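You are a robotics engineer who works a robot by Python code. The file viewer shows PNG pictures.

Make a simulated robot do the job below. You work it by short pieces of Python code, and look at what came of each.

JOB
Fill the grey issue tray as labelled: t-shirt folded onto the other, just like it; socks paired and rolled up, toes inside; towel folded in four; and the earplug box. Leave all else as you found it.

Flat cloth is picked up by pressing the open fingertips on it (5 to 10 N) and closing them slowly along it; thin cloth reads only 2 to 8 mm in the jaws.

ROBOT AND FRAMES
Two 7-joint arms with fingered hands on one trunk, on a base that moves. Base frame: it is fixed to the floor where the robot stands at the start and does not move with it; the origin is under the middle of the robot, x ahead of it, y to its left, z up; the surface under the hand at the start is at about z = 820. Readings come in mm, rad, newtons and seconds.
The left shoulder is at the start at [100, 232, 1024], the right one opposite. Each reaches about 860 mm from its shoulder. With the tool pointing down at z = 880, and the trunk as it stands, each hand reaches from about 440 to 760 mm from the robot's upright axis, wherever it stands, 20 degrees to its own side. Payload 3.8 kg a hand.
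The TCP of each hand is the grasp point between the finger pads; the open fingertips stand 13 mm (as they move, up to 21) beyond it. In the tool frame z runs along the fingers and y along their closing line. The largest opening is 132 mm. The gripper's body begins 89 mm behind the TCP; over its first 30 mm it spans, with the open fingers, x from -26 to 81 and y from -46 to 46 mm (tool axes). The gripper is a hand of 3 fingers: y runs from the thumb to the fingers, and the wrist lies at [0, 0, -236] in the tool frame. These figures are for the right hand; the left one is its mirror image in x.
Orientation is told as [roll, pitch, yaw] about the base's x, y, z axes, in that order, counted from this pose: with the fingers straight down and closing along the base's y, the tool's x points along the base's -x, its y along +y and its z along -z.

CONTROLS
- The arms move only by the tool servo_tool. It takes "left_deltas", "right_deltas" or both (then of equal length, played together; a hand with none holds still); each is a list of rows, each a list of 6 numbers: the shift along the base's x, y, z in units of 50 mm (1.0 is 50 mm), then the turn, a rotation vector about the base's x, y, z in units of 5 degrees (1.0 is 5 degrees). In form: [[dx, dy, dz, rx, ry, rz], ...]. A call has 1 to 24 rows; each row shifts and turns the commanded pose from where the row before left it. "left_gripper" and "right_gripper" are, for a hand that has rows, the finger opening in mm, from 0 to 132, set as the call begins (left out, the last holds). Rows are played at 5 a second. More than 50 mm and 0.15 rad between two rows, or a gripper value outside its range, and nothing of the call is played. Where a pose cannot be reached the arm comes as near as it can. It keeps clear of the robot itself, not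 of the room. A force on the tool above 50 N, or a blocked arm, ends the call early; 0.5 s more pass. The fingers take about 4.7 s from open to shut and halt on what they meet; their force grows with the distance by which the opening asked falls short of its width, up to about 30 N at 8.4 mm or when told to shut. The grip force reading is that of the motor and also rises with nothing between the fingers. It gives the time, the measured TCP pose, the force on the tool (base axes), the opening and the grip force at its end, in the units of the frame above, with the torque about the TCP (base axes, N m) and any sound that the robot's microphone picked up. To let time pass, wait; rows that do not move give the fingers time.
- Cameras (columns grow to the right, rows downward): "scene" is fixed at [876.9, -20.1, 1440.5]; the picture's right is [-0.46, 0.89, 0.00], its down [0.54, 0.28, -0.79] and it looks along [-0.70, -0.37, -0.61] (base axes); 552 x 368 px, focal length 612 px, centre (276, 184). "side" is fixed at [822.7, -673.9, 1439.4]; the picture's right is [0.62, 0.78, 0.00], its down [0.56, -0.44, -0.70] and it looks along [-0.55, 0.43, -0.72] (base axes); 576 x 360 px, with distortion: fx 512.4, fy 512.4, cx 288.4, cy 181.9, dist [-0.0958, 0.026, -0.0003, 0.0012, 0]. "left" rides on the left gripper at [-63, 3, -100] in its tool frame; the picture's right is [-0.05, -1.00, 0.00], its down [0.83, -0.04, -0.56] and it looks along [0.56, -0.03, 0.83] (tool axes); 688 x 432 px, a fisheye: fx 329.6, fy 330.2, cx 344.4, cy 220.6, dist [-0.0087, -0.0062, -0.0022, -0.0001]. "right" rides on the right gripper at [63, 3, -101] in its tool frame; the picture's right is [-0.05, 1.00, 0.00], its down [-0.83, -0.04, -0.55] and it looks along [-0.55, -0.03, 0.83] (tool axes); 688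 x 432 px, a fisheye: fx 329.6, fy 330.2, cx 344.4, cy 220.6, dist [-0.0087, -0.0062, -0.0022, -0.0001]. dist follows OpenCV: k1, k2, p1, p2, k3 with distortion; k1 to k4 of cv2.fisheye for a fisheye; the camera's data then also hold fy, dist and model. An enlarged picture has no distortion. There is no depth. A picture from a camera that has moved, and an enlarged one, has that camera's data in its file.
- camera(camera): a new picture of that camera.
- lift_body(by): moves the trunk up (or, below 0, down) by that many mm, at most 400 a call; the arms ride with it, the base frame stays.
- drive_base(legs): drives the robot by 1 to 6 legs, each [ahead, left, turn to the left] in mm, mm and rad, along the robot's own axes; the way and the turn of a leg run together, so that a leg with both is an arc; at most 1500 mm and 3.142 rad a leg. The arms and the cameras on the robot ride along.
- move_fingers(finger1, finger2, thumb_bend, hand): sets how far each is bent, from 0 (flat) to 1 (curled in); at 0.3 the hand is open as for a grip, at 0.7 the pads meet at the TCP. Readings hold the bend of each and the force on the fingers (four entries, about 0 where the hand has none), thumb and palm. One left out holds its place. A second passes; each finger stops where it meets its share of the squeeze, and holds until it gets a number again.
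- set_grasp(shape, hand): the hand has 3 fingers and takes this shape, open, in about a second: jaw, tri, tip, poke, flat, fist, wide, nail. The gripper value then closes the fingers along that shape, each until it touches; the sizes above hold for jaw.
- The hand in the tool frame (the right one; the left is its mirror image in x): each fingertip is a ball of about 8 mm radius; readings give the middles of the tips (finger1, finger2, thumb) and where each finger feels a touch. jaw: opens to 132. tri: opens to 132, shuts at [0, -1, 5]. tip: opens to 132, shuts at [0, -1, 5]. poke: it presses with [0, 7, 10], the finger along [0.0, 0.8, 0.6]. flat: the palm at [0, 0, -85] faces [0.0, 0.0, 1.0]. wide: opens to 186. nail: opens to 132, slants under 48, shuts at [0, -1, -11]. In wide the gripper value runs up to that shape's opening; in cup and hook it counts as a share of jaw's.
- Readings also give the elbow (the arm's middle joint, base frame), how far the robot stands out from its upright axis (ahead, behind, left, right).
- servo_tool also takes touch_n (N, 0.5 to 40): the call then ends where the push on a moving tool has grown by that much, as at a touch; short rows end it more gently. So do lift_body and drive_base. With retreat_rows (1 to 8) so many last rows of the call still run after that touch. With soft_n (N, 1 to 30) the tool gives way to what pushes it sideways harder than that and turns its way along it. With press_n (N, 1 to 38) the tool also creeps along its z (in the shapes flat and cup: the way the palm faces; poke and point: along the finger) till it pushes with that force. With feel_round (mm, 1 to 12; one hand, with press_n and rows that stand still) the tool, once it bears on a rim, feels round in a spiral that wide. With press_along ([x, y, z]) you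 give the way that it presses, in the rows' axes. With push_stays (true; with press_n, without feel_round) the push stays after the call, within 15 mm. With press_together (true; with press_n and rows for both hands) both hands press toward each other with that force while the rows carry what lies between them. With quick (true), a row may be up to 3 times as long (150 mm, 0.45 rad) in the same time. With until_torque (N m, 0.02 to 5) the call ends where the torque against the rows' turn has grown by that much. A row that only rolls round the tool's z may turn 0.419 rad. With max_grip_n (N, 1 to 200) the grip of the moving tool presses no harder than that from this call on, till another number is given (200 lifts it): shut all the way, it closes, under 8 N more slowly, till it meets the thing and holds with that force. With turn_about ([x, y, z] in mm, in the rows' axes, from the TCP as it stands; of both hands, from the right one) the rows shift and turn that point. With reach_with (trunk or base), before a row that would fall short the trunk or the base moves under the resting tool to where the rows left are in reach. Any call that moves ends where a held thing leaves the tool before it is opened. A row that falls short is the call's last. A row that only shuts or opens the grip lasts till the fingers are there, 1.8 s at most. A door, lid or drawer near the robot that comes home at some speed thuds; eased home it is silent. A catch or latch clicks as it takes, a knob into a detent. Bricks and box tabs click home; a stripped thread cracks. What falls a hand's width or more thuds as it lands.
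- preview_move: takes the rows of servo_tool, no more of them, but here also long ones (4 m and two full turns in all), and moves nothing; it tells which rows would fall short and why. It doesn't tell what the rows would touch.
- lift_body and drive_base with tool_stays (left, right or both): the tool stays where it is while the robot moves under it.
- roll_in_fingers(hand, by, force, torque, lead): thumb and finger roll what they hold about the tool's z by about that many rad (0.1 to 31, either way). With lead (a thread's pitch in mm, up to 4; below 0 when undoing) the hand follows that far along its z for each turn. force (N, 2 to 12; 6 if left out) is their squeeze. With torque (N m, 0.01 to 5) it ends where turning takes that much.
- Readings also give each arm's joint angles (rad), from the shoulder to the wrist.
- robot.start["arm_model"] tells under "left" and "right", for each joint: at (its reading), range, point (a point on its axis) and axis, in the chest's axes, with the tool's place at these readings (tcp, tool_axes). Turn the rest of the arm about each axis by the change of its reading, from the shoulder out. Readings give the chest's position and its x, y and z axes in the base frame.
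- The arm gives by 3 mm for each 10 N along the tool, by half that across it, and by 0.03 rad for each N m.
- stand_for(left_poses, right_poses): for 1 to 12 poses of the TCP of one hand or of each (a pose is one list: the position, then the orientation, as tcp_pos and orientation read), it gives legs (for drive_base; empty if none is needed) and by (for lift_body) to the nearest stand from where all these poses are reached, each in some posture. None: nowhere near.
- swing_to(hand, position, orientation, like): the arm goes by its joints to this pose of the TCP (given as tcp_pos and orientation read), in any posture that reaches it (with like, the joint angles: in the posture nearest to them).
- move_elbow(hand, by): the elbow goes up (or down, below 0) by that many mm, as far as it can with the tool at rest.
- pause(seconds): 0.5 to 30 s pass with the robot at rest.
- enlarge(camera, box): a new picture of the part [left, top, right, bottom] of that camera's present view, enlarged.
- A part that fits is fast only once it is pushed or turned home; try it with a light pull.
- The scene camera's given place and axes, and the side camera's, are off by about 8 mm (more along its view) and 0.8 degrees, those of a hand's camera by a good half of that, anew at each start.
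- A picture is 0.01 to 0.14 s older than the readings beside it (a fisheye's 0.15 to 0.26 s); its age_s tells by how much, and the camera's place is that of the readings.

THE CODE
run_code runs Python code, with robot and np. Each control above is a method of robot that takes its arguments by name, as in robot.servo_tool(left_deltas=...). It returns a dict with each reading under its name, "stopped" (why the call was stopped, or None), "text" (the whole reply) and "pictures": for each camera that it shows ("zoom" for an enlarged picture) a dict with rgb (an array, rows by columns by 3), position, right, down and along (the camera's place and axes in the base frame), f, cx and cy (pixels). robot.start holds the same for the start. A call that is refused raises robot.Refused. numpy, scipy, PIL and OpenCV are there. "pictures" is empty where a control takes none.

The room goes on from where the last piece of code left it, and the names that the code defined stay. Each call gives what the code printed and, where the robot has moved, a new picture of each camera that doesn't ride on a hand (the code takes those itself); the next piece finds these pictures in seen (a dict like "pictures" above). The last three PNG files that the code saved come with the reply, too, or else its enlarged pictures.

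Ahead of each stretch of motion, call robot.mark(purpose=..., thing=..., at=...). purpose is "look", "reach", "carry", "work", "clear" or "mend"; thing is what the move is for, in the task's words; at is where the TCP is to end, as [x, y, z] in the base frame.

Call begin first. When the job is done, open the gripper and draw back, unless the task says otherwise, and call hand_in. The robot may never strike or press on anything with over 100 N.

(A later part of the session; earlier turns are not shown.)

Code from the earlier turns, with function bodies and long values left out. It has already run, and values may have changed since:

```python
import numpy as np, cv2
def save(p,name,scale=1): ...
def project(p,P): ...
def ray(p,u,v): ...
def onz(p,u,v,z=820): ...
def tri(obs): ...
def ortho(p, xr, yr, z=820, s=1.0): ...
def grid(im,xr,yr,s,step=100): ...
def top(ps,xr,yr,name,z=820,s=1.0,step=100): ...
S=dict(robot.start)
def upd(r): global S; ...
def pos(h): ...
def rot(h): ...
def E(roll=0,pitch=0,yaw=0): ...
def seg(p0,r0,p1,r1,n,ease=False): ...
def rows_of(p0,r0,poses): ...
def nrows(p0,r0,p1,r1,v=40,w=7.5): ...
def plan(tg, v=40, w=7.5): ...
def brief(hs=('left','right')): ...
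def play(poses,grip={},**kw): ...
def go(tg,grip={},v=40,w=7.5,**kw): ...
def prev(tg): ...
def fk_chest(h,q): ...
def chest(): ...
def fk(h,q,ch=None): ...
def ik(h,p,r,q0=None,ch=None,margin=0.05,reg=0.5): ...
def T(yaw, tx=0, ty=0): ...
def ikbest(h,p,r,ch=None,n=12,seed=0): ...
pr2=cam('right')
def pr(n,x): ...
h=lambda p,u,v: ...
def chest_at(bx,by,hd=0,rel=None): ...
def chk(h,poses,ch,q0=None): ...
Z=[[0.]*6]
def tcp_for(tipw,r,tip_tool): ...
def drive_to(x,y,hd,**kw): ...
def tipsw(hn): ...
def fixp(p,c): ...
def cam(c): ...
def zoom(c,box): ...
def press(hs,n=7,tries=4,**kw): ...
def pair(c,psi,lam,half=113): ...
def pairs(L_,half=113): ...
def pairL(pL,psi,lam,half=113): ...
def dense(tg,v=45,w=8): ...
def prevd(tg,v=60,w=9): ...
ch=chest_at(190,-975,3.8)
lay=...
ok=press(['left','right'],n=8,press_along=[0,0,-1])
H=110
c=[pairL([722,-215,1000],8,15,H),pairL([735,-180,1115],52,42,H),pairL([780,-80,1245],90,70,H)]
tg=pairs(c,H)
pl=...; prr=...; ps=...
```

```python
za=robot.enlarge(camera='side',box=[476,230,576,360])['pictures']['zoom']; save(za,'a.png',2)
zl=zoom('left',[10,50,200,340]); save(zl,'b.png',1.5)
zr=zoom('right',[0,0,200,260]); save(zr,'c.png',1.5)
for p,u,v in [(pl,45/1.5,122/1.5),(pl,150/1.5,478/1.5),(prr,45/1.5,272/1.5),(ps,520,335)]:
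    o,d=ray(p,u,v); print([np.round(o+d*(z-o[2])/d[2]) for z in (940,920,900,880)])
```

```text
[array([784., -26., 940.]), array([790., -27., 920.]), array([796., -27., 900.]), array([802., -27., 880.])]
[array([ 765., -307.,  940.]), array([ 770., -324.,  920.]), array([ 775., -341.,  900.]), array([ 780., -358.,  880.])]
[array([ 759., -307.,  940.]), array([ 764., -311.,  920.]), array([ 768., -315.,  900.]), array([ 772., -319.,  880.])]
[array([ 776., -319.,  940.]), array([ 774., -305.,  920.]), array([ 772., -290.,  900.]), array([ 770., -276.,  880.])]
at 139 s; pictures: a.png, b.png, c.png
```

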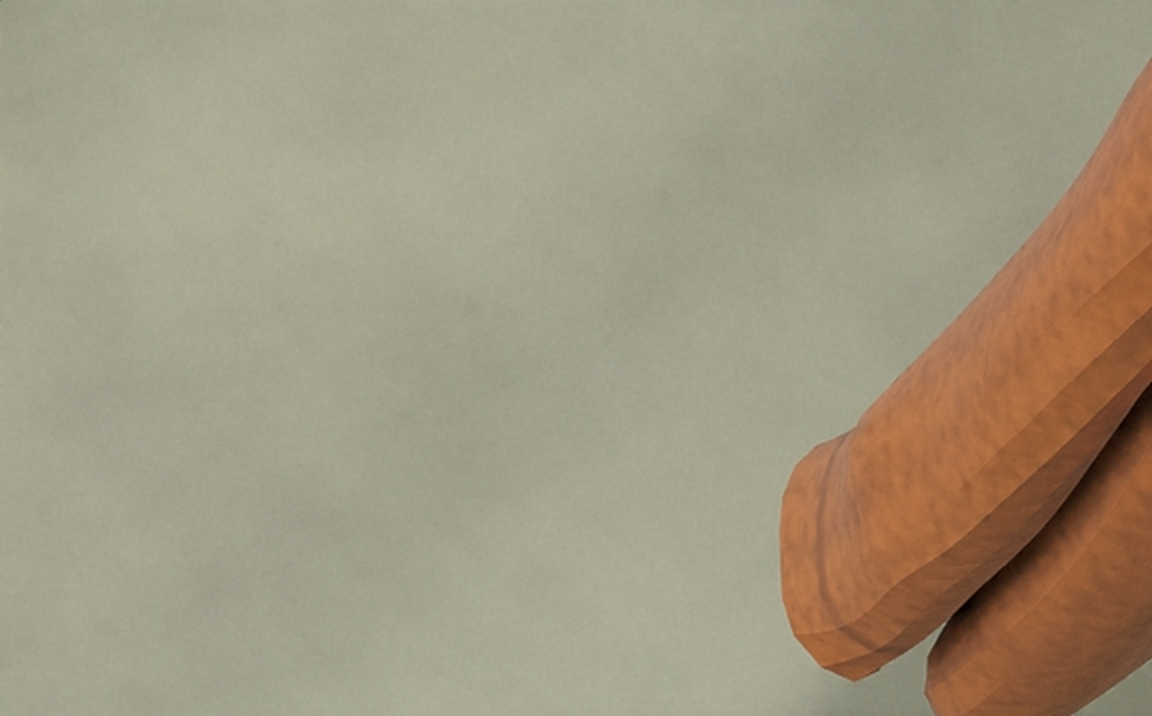

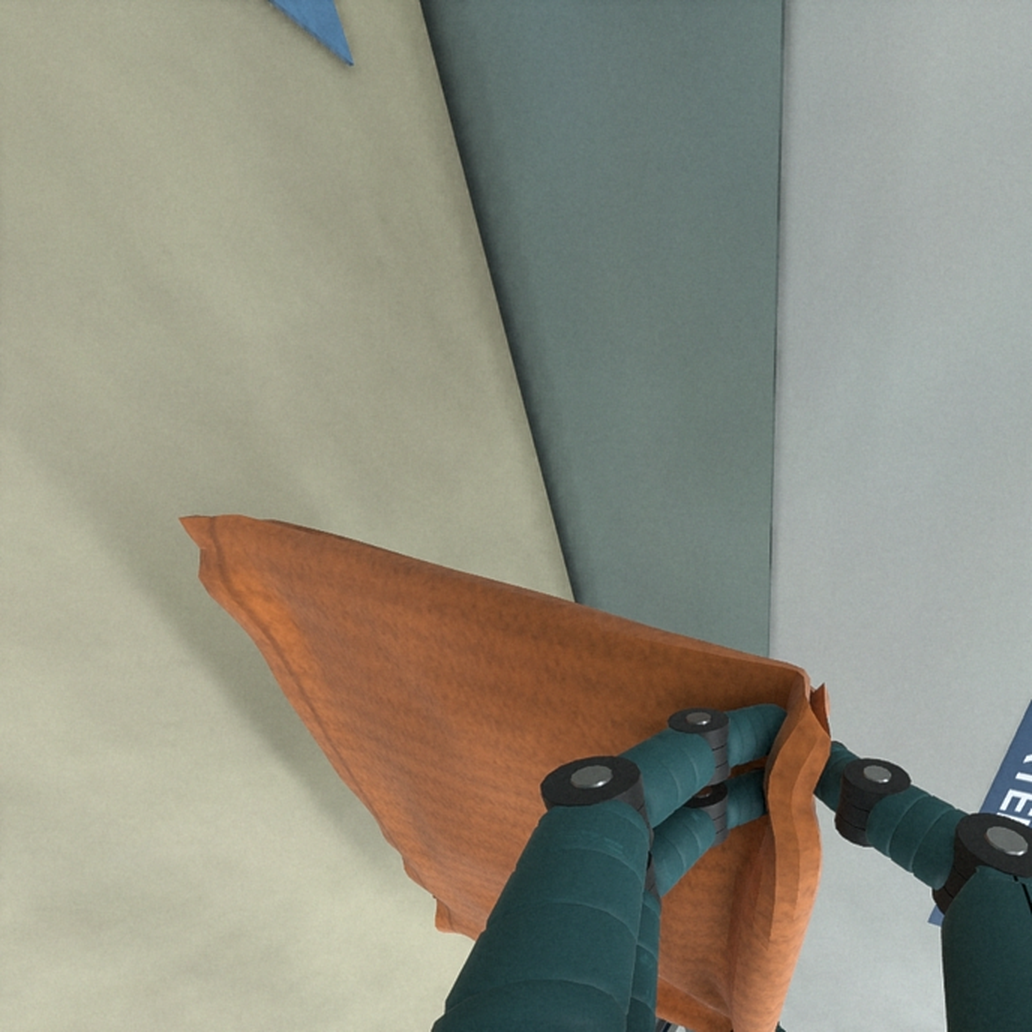

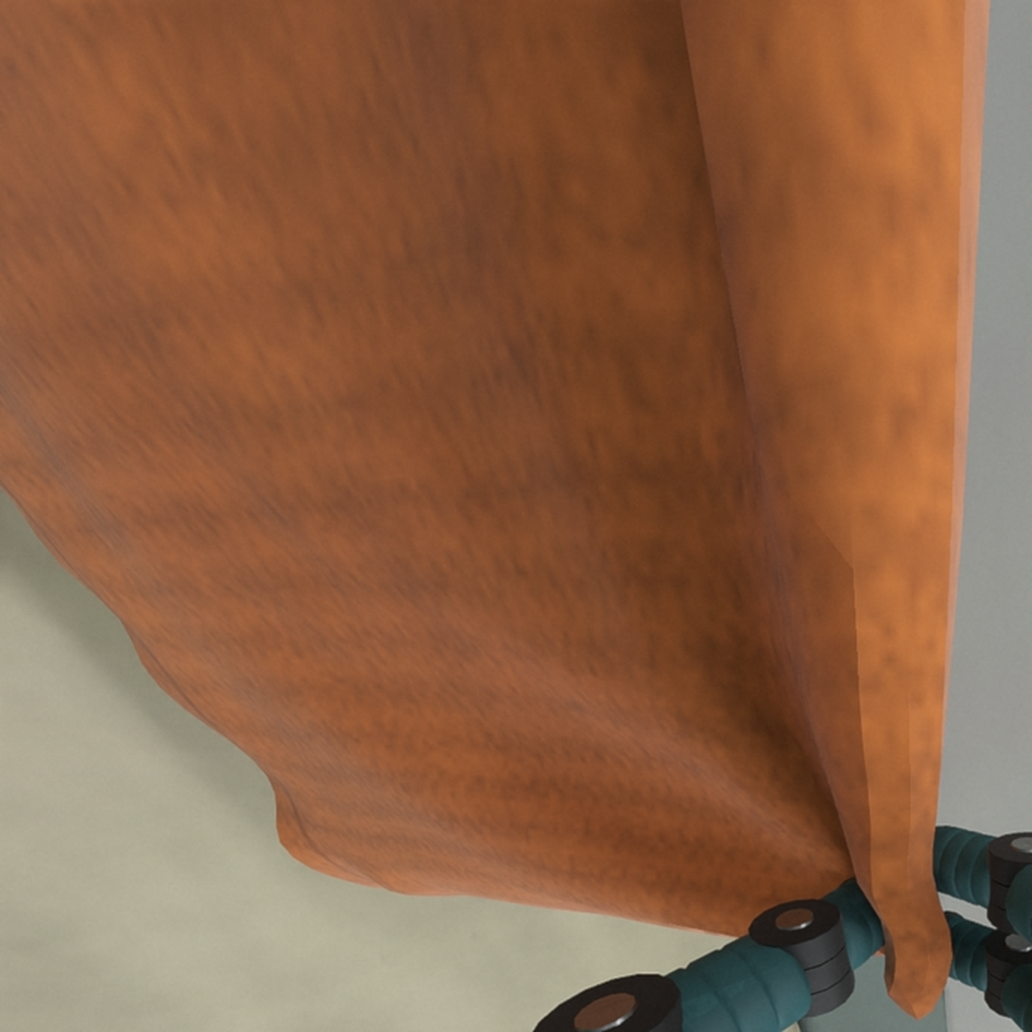

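```python
drive_to(185,-975,3.5); brief()
pl=cam('left'); prr=cam('right')
save(prr,'a.png',1.5)
top([pl],(550,1150),(-1250,-650),'b.png',s=1.6,z=844,step=50); top([prr],(550,1150),(-1250,-650),'c.png',s=1.6,z=844,step=50)
```

```text
left [ 809.7 -869.3 1244.4] [-70.   -0.3  93. ] F [0.2, -0.3, -0.7] open 10.9 grip 29.5 ff [0.1, 0.1, 0.0, 0.0, 0.0, 0.0] q [2.669, 1.028, -1.241, 1.689, -2.105, 1.532, 1.187] elb [503.1, -620.0, 1209.2]
right [  821.  -1088.9  1245.1] [ 70.1  -0.1 -86.9] F [0.9, 0.9, -0.7] open 7.8 grip 30.2 ff [0.0, 0.0, 0.0, 0.0, 0.1, 0.0] q [2.634, 1.189, -1.211, 1.77, -2.075, 1.503, -2.014] elb [529.2, -1361.0, 1196.0]
t 146.2 stopped None base [184.7, -988.7, 0.064] chest [238.5, -983.3, 1011.8] [-311.0, 171.0]
at 148 s; pictures: scene, side, a.png, b.png, c.png
```

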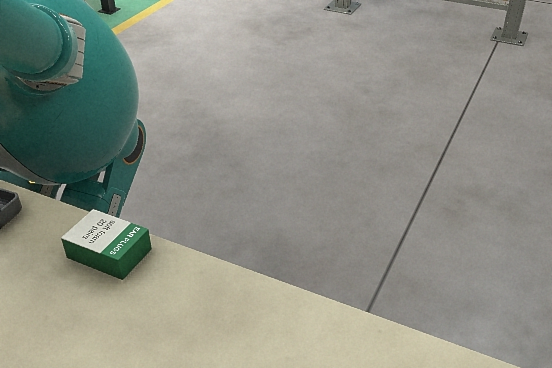

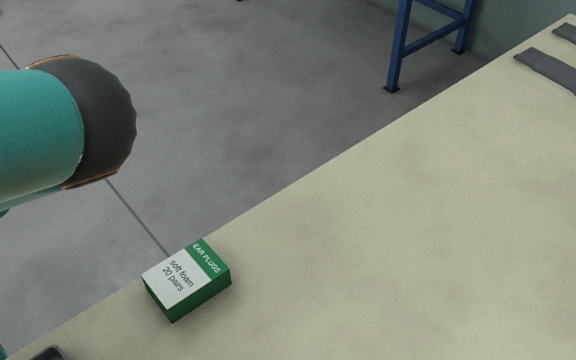

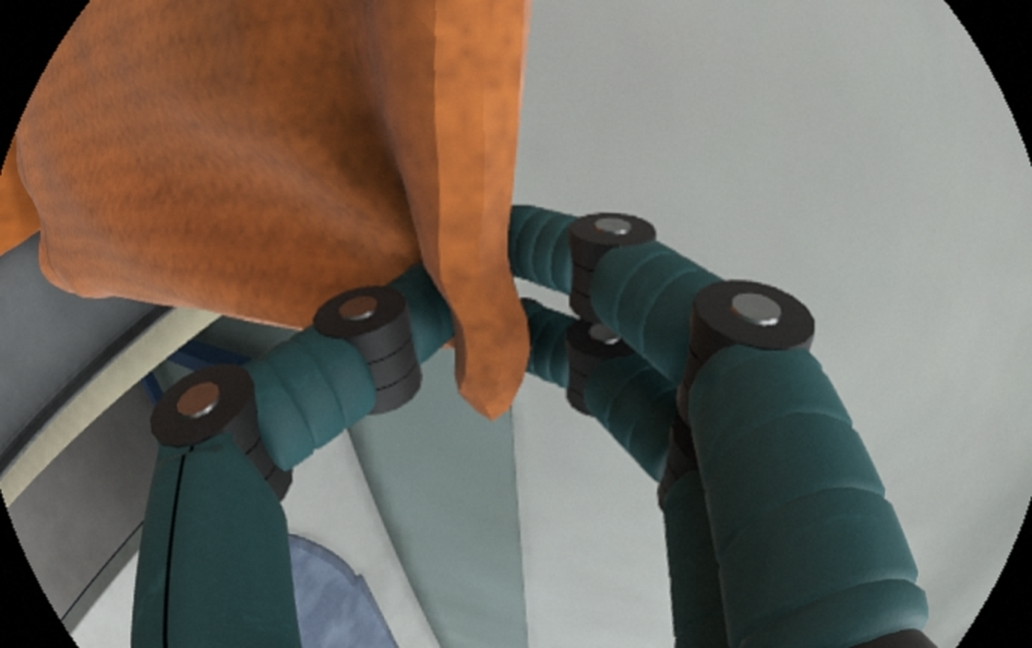

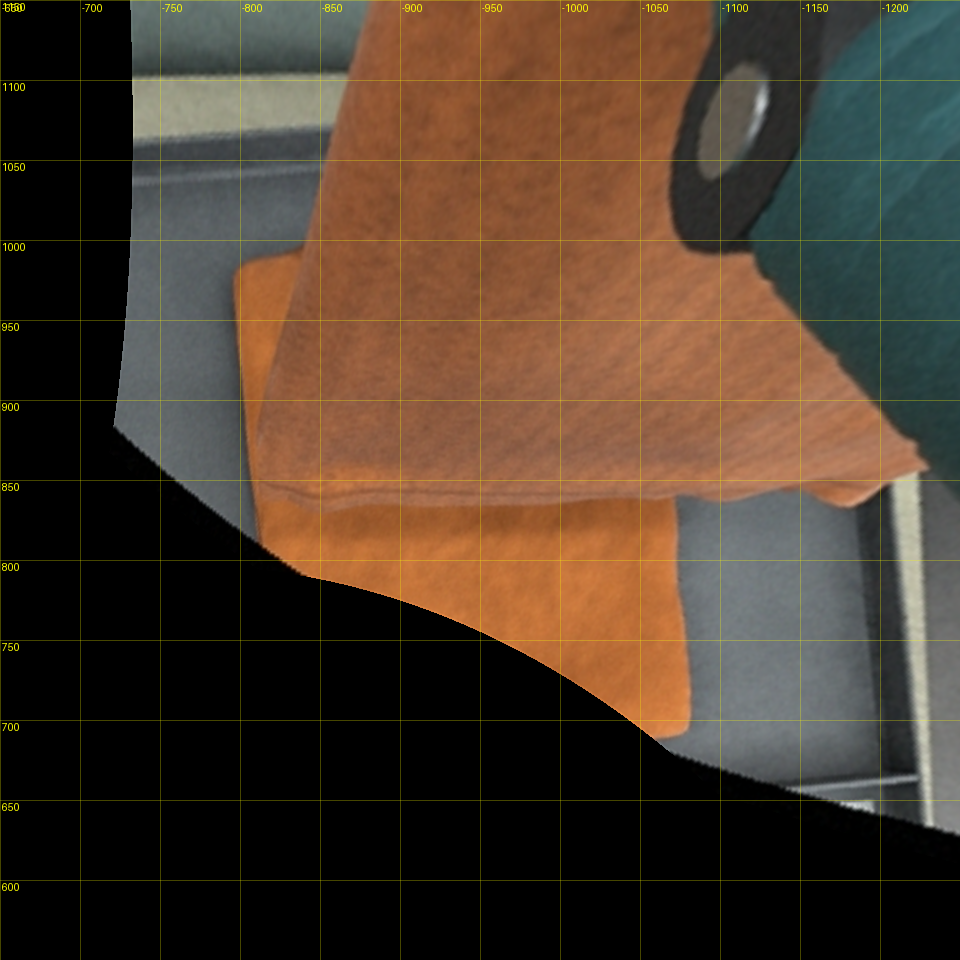

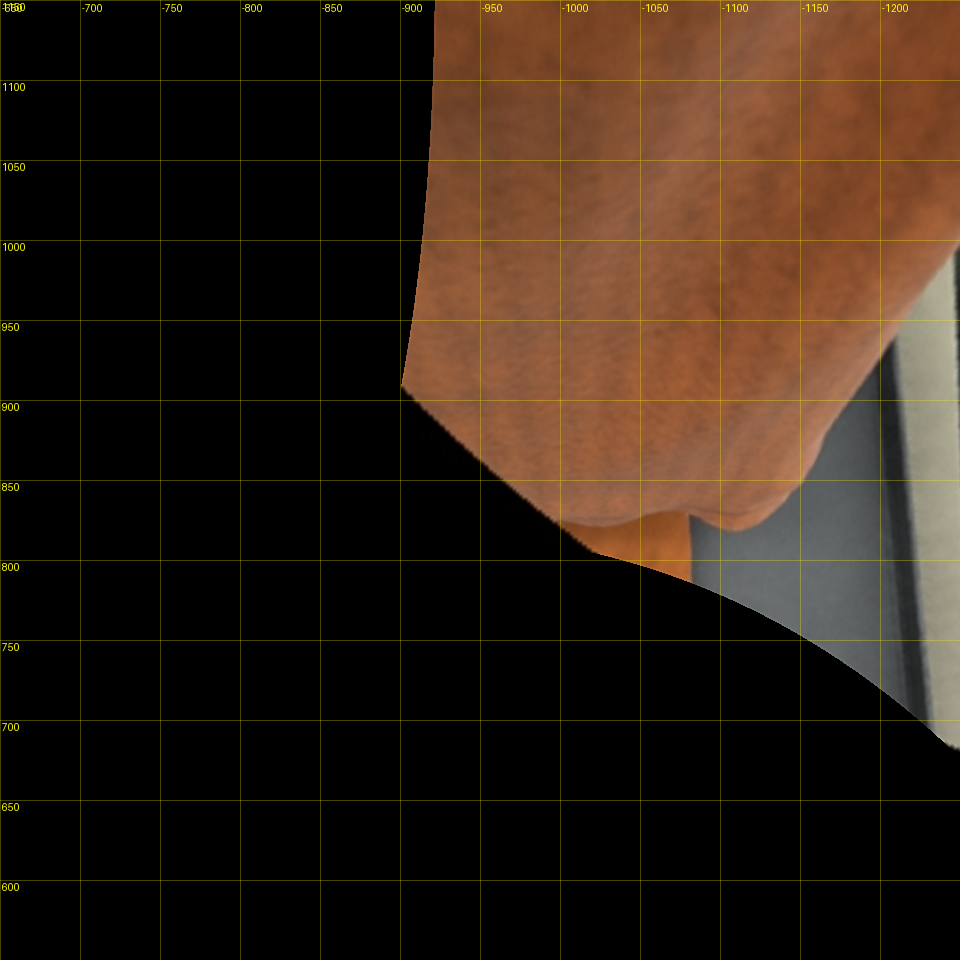

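```python
zl=zoom('left',[0,90,130,400]); save(zl,'a.png',1.5)
top([zl],(550,1150),(-1250,-650),'b.png',s=1.6,z=844,step=50)
print({k:v for k,v in pl.items() if k!='rgb'}); print({k:v for k,v in prr.items() if k!='rgb'}); print({k:v for k,v in pr2.items() if k!='rgb'})
top([pr2],(550,1150),(-1250,-650),'c.png',s=1.6,z=844,step=50)
```

```text
{'position': array([ 708.63898958, -817.5837971 , 1274.44724933]), 'right': array([0.3392, 0.0643, 0.9385]), 'down': array([-0.4622, -0.8576,  0.2258]), 'along': array([ 0.8193, -0.5103, -0.2612]), 'f': 329.6, 'cx': 344.4, 'cy': 220.6, 'fy': 330.2, 'dist': array([-0.0087, -0.0062, -0.0022, -0.0001]), 'model': 'fisheye', 'age_s': 0.233}
{'position': array([  722.58282851, -1035.66059958,  1284.03148867]), 'right': array([ 0.3423, -0.0326,  0.939 ]), 'down': array([-0.4916, -0.8579,  0.1495]), 'along': array([ 0.8006, -0.5129, -0.3097]), 'f': 329.6, 'cx': 344.4, 'cy': 220.6, 'fy': 330.2, 'dist': array([-0.0087, -0.0062, -0.0022, -0.0001]), 'model': 'fisheye', 'age_s': 0.226}
{'position': array([ 744.2, -833.1, 1235.3]), 'right': array([-0.9739, -0.0494, -0.2216]), 'down': array([ 0.007 ,  0.9692, -0.2464]), 'along': array([ 0.2269, -0.2414, -0.9435]), 'f': 329.6, 'cx': 344.4, 'cy': 220.6, 'fy': 330.2, 'dist': array([-0.0087, -0.0062, -0.0022, -0.0001]), 'model': 'fisheye', 'age_s': 0.259}
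at 152 s; pictures: a.png, b.png, c.png
```

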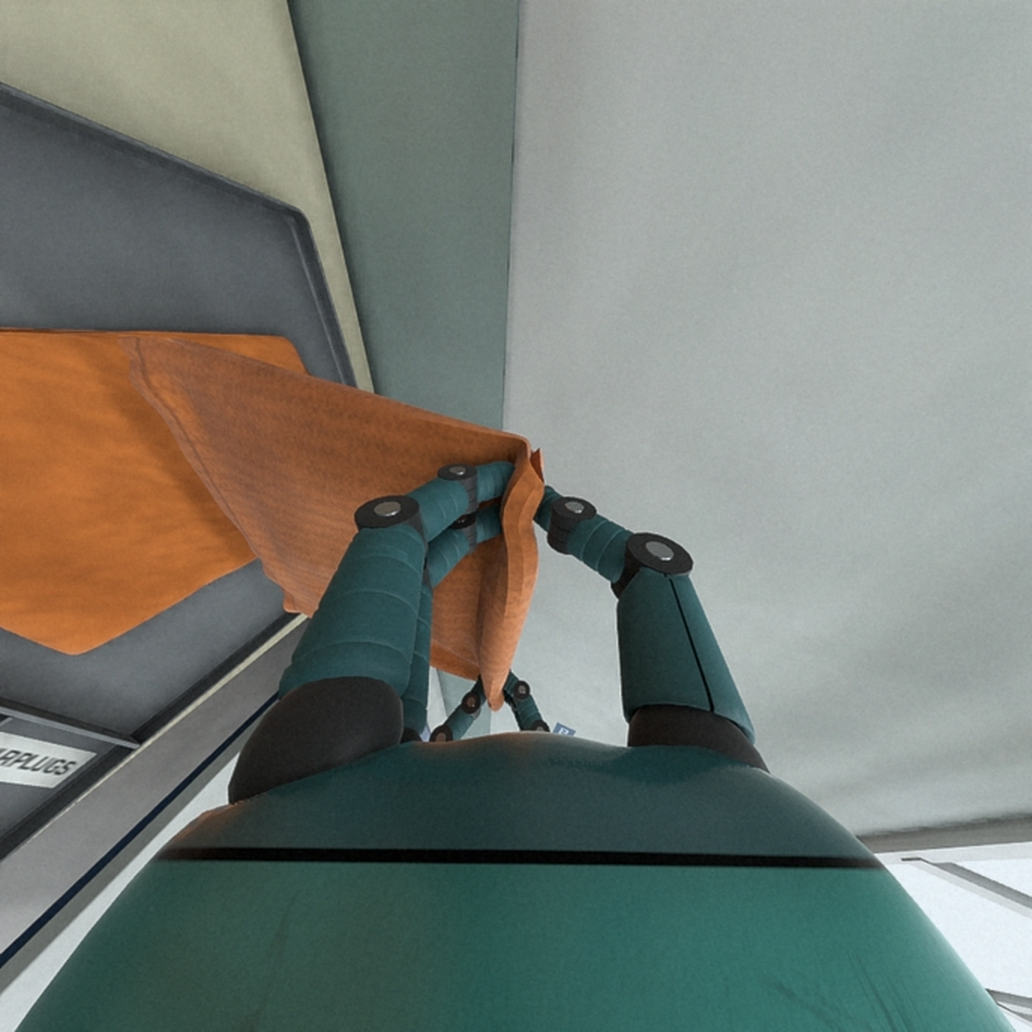

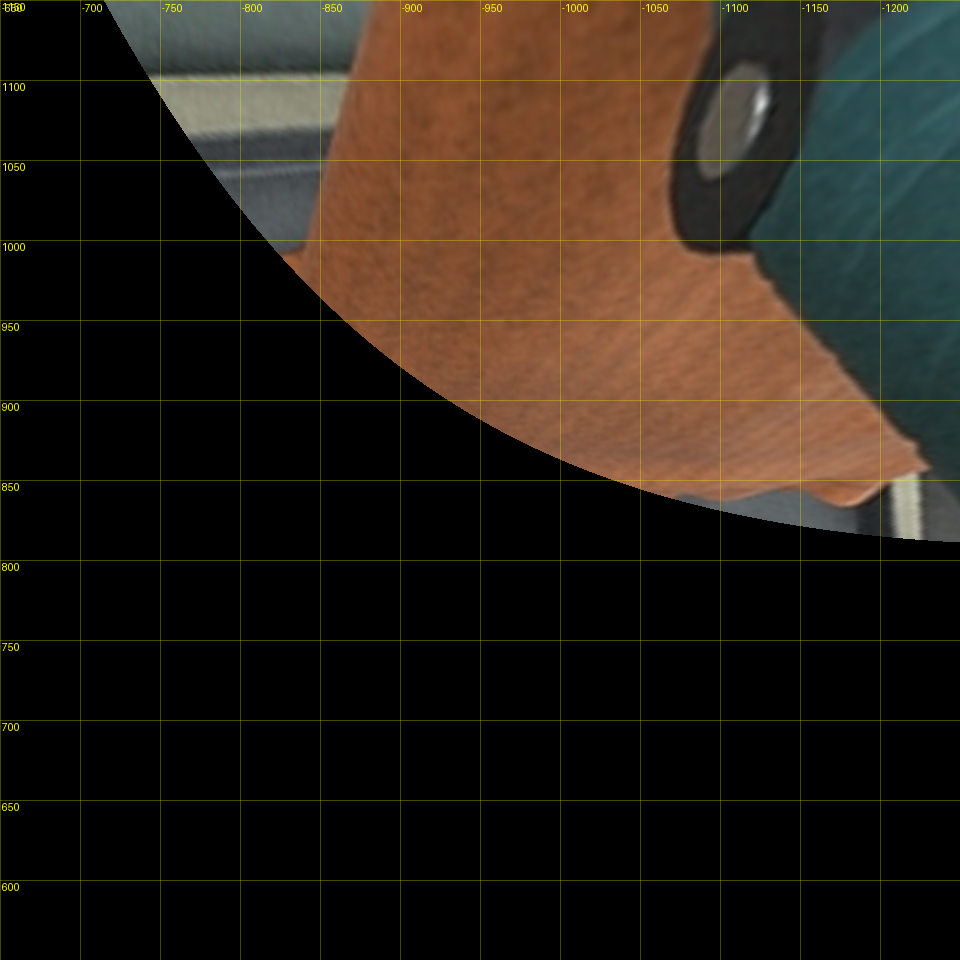

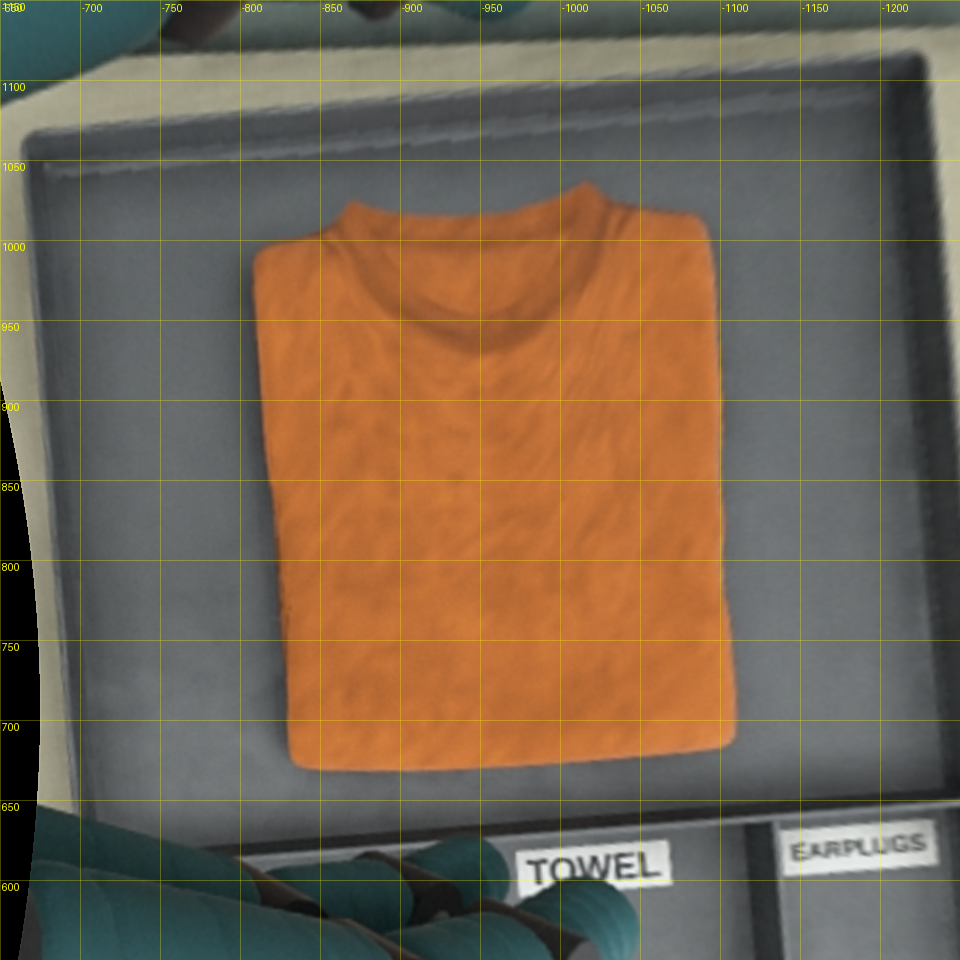

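```python
def layp(x,z,lam,dz=12,dx=0,dy=0):
    y=-950+(x-805)*np.tan(np.radians(3.5))+dy
    (pL,rL),(pR,rR)=pair([x,y,z],93.5,lam,H)
    return (pL+[dx/2,0,-dz/2],rL),(pR+[-dx/2,0,dz/2],rR)
def lays(L_):
    P=[layp(*a) for a in L_]; return {'left':[p[0] for p in P],'right':[p[1] for p in P]}
tg=lays([(1030,1210,78)])
if prevd(lays([(1030,1210,78),(1022,1168,78),(968,1130,72),(840,1000,56),(750,910,42),(712,876,35)])):
    go(tg,v=16); brief()
    upd(robot.pause(seconds=1))
    pl=cam('left'); prr=cam('right')
    save(zoom('left',[0,90,130,400]),'a.png',1.5)
    top([pl],(850,1150),(-1250,-650),'b.png',s=1.6,z=890,step=50); top([prr],(850,1150),(-1250,-650),'c.png',s=1.6,z=890,step=50)
```

```text
every row is in reach
left [1023.9 -826.9 1203.4] [-78.    0.2  93.4] F [0.2, 0.0, -0.6] open 10.9 grip 29.8 ff [0.0, 0.0, 0.0, 0.0, 0.0, 0.0] q [2.447, 0.782, -1.316, 0.958, -2.339, 0.93, 0.951] elb [561.9, -682.0, 1148.0]
right [ 1036.5 -1045.4  1214.8] [ 77.7  -0.1 -86.3] F [0.6, 1.0, -0.5] open 7.8 grip 30.0 ff [0.0, 0.1, 0.1, 0.0, 0.1, 0.1] q [2.463, 0.768, -1.299, 0.918, -2.314, 0.935, -2.241] elb [594.9, -1239.0, 1152.0]
t 160.2 stopped None base [184.7, -988.9, 0.064] chest [238.6, -983.8, 1012.1] [-311.0, 171.0]
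at 162 s; pictures: scene, side, a.png, b.png, c.png
```

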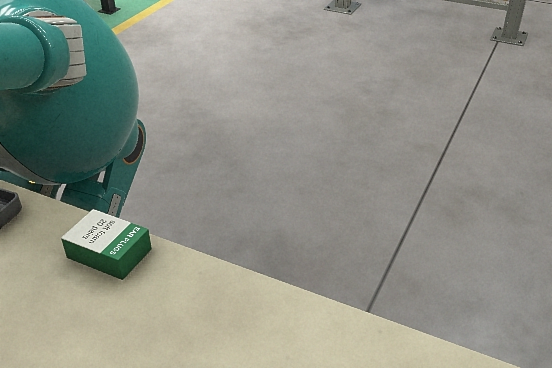

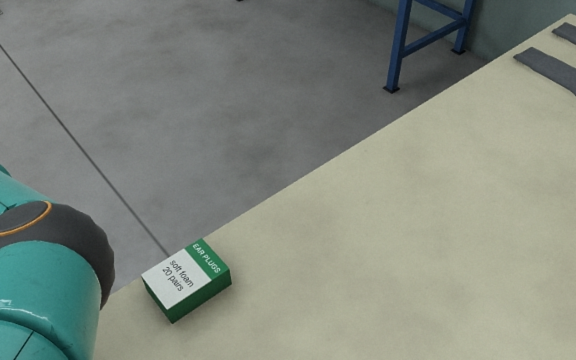

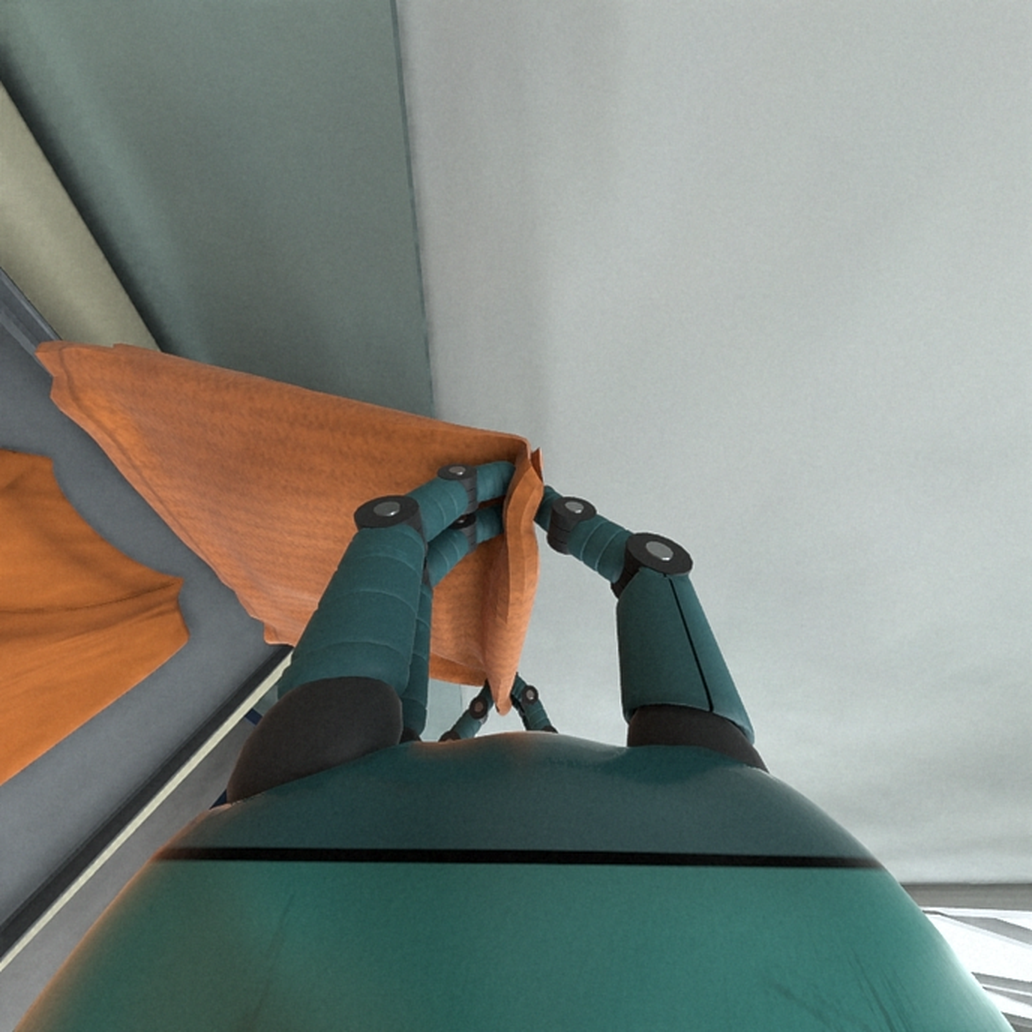

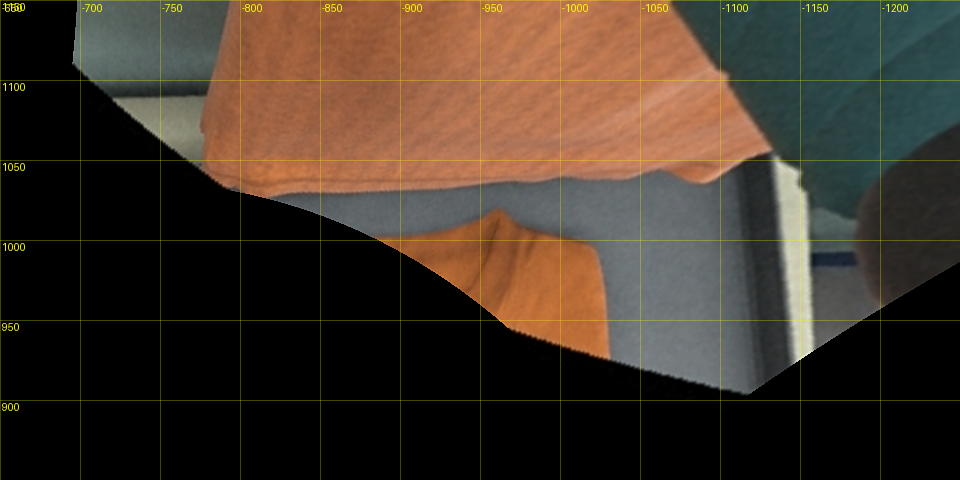

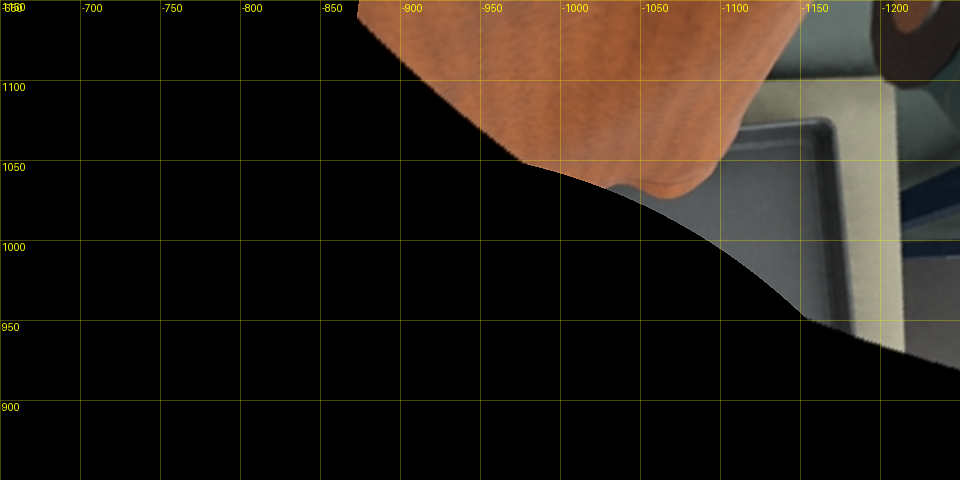

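```python
tg=lays([(1018,1152,78),(962,1126,72),(840,1002,56),(752,912,44,10,2),(718,884,38,6,6)])
go(tg,v=[14,12,18,18,12]); brief()
pl=cam('left'); prr=cam('right')
save(pl,'a.png',1.5); save(prr,'b.png',1.5)
top([pl],(600,1150),(-1200,-700),'c.png',s=1.8,z=856,step=50)
```

```text
left [ 713.6 -845.6  881.7] [-37.6  -0.4  93.3] F [0.2, 0.4, 0.3] open 11.0 grip 30.0 ff [0.0, 0.0, 0.1, 0.0, 0.0, 0.0] q [2.178, 1.15, -1.363, 2.253, -2.026, 1.513, 1.625] elb [525.9, -560.0, 1088.0]
right [  722.5 -1064.9   887.6] [ 38.3   0.1 -86.8] F [1.2, 0.8, 0.0] open 7.6 grip 29.6 ff [0.0, 0.1, 0.1, 0.0, 0.1, 0.0] q [2.166, 1.157, -1.328, 2.274, -2.028, 1.539, -1.504] elb [574.0, -1371.9, 1085.9]
t 170.1 stopped None base [184.7, -988.9, 0.064] chest [238.2, -983.7, 1012.4] [-311.0, 171.0]
at 170 s; pictures: scene, side, a.png, b.png, c.png
```

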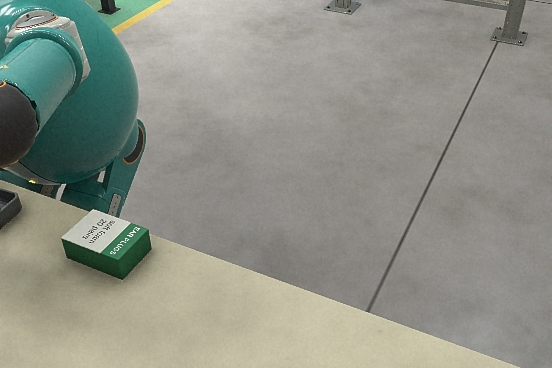

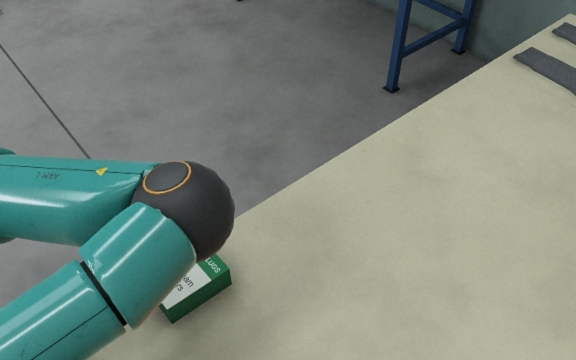

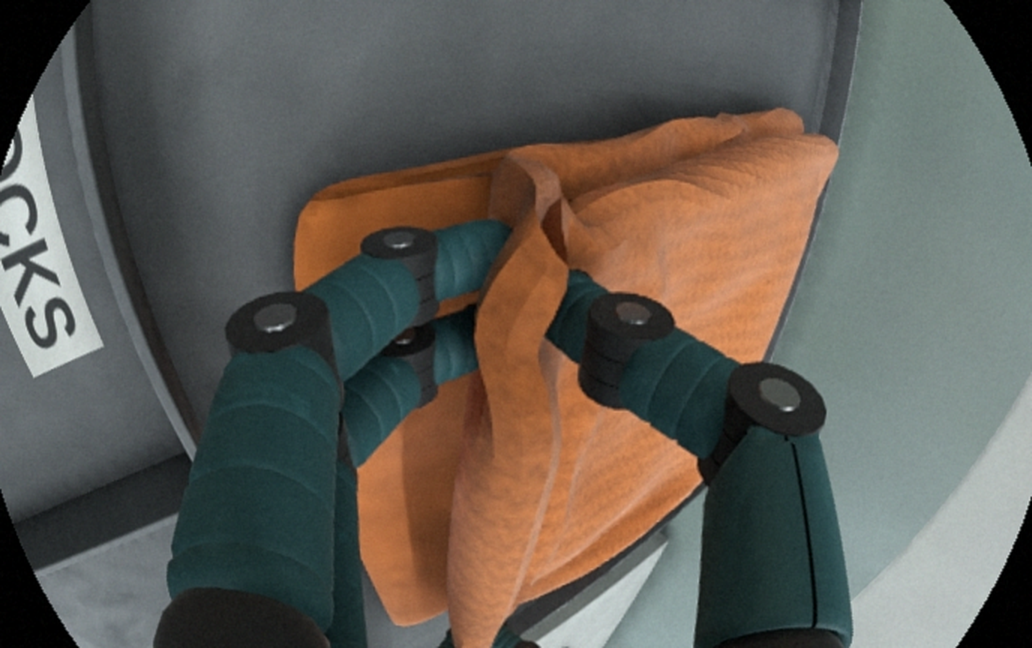

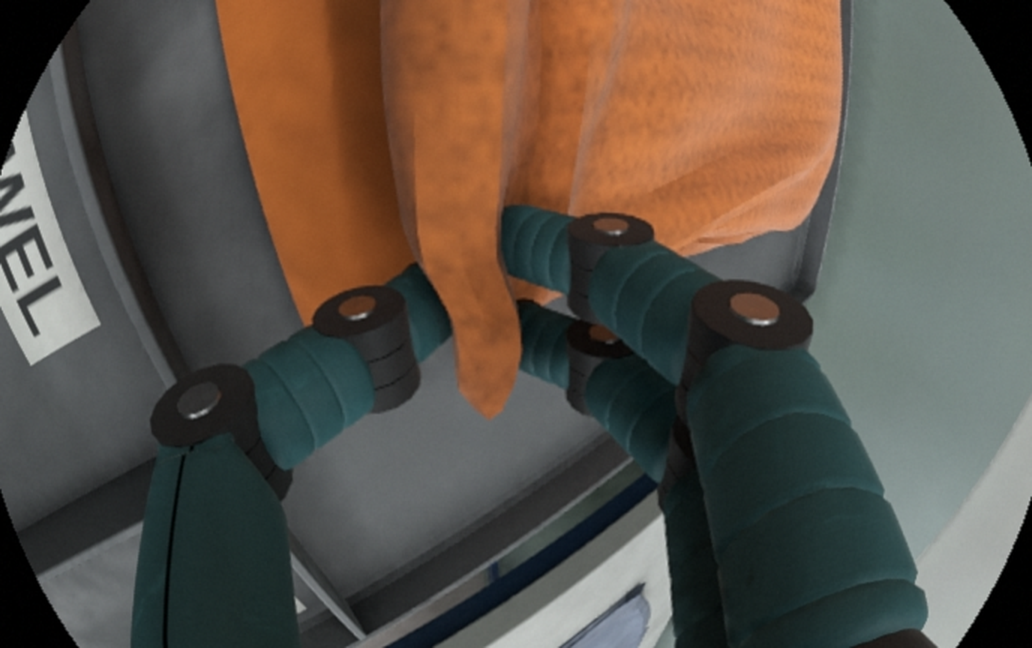

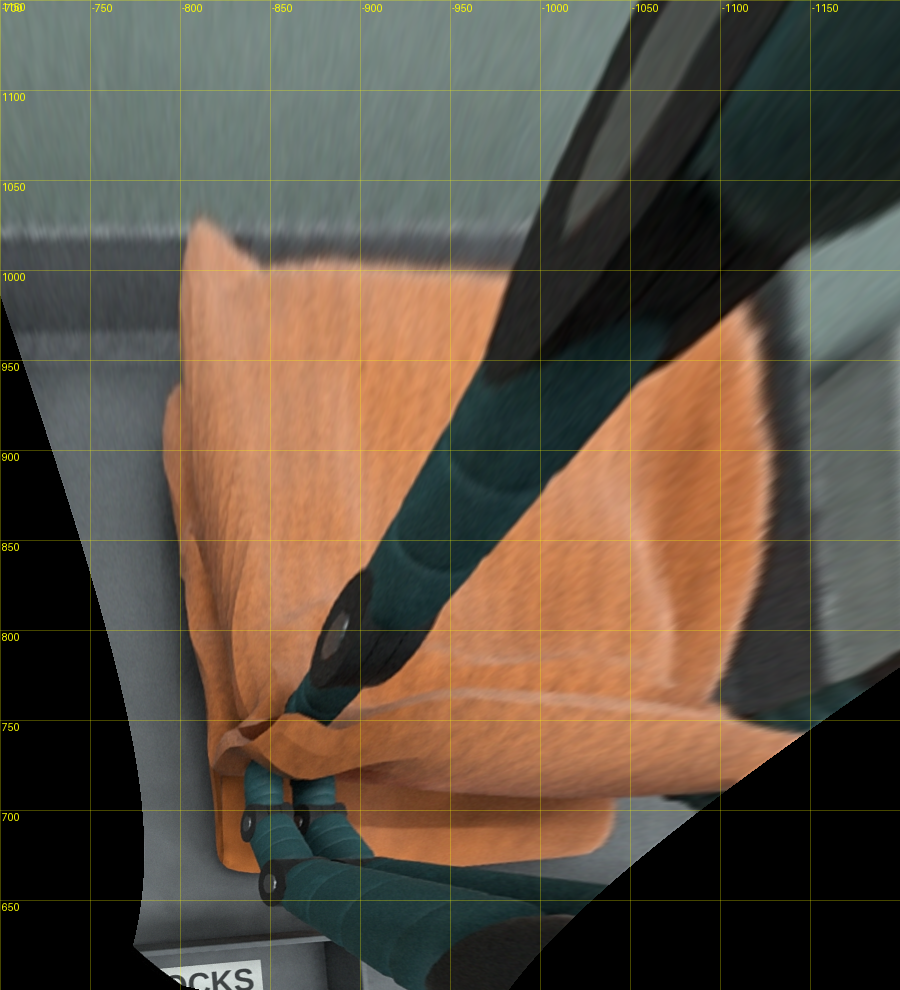

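```python
top([prr],(600,1150),(-1200,-700),'a.png',s=1.8,z=838,step=50)
top([pl],(600,1150),(-1200,-700),'b.png',s=1.8,z=834,step=50)
print(pl['position'],prr['position'])
```

```text
[ 643.57744636 -792.44265823  960.00107868] [  659.01922771 -1009.79236065   970.97463767]
at 170 s; pictures: a.png, b.png
```

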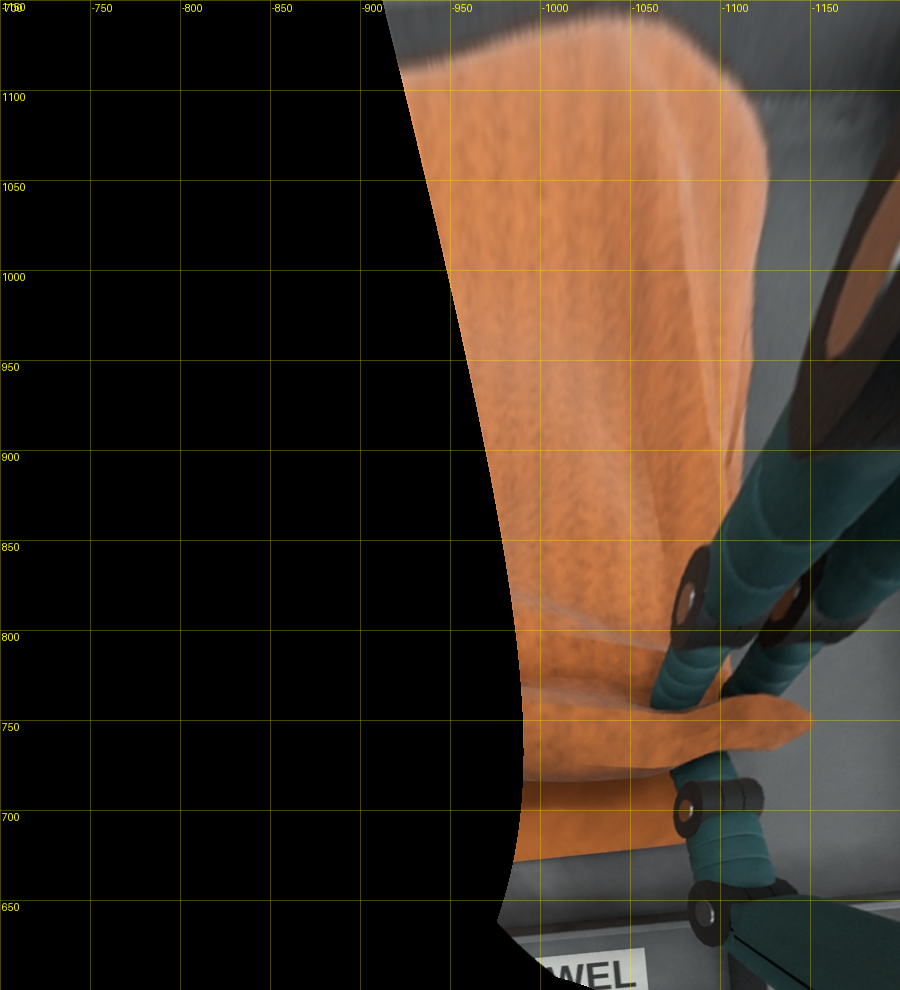

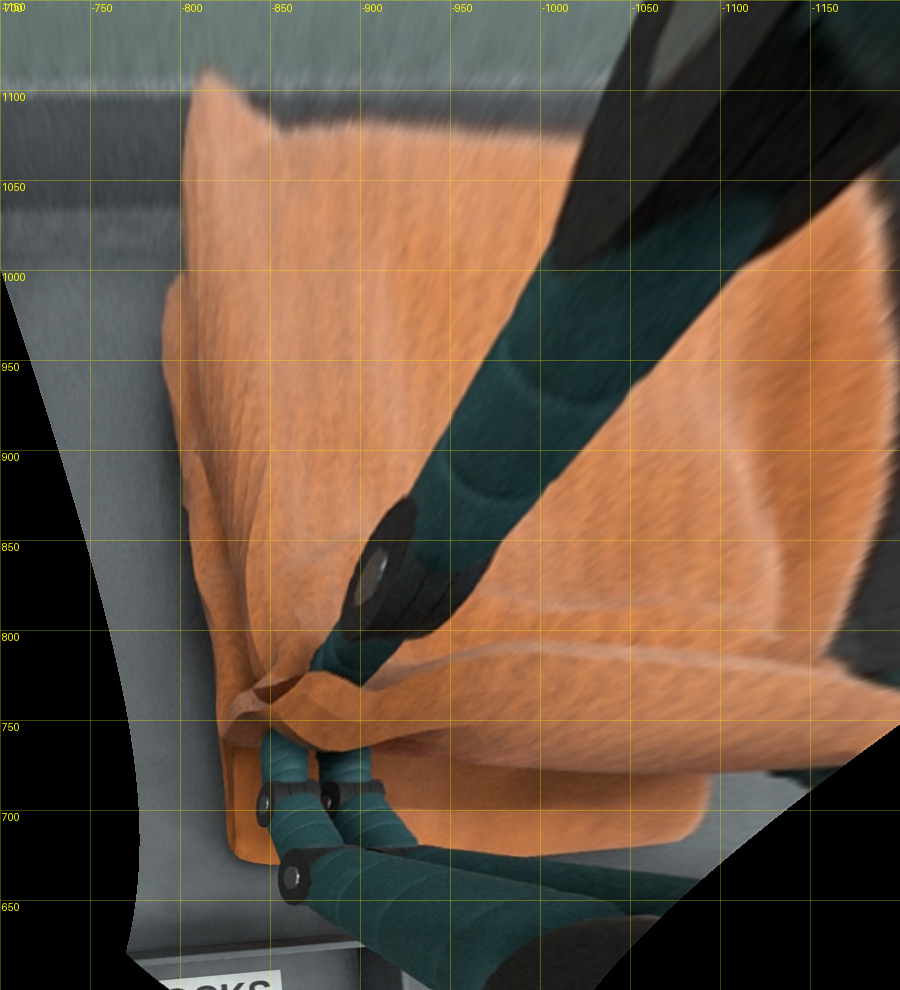

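```python
go(lays([(694,872,38,4,6,-8)]),v=7); brief()
robot.mark(purpose='clear',thing='folded t-shirt',at=[650,-850,1080])
upd(robot.servo_tool(left_deltas=Z*4,right_deltas=Z*4,left_gripper=36,right_gripper=36)); brief()
pL,pR=pos('left'),pos('right')
tg={'left':[(pL+[-32,-2,16],None),(pL+[-50,0,70],None),([700,-800,1090],T(90,15,15))],
    'right':[(pR+[-32,-2,16],None),(pR+[-50,0,70],None),([680,-1080,1060],T(240,15,0))]}
if prevd(tg):
    go(tg,v=[10,22,40]); brief()
    pl=cam('left'); prr=cam('right')
    save(pl,'a.png',2); save(prr,'b.png',1.5)
    top([pl],(600,1150),(-1200,-700),'c.png',s=1.8,z=848,step=50)
```

```text
left [ 691.  -854.9  869.7] [-38.5   0.2  93.7] F [0.1, 0.4, 0.3] open 11.0 grip 29.9 ff [0.0, 0.0, 0.1, 0.0, 0.1, 0.0] q [2.162, 1.122, -1.367, 2.337, -2.068, 1.562, 1.735] elb [532.2, -566.0, 1081.0]
right [  697.3 -1074.9   874.7] [ 37.8  -0.2 -86.4] F [1.8, 1.0, 0.8] open 7.6 grip 29.8 ff [0.0, 0.0, 0.0, 0.0, 0.0, 0.0] q [2.168, 1.189, -1.356, 2.374, -2.033, 1.546, -1.44] elb [569.0, -1381.0, 1086.1]
t 172.0 stopped None base [184.7, -988.9, 0.064] chest [238.7, -983.8, 1011.3] [-311.0, 171.0]
left [ 691.  -854.8  870.6] [-38.4   0.2  93.7] F [0.4, 0.7, 0.5] open 37.1 grip 0.1 ff [0.1, 0.0, 0.0, 0.0, 0.0, 0.1] q [2.164, 1.124, -1.365, 2.334, -2.063, 1.56, 1.73] elb [532.0, -566.1, 1081.9]
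right [  697.3 -1075.    874.7] [ 37.8  -0.2 -86.4] F [0.6, 0.1, 0.0] open 37.1 grip 0.1 ff [0.1, 0.1, 0.0, 0.0, 0.0, 0.0] q [2.168, 1.189, -1.356, 2.374, -2.033, 1.546, -1.442] elb [569.0, -1381.0, 1086.1]
t 173.5 stopped None base [184.7, -988.9, 0.064] chest [238.6, -983.9, 1011.3] [-311.0, 171.0]
every row is in reach
left [ 699.5 -799.8 1089.8] [-15.2 -14.5  91.7] F [0.0, 0.9, 0.0] open 37.0 grip 0.1 ff [0.1, 0.0, 0.1, 0.0, 0.0, 0.0] q [2.672, 1.051, -1.382, 1.581, -1.356, 1.976, 1.012] elb [502.0, -614.0, 1206.8]
right [  679.5 -1079.2  1059. ] [  12.9    7.3 -119.2] F [0.3, 0.0, 0.0] open 37.0 grip 0.1 ff [0.1, 0.0, 0.1, 0.0, 0.1, 0.1] q [2.559, 1.138, -1.232, 1.785, -1.255, 1.826, -1.293] elb [545.8, -1349.0, 1182.0]
t 176.6 stopped None base [184.7, -988.9, 0.064] chest [238.3, -984.0, 1012.1] [-311.0, 171.0]
at 177 s; pictures: scene, side, a.png, b.png, c.png
```

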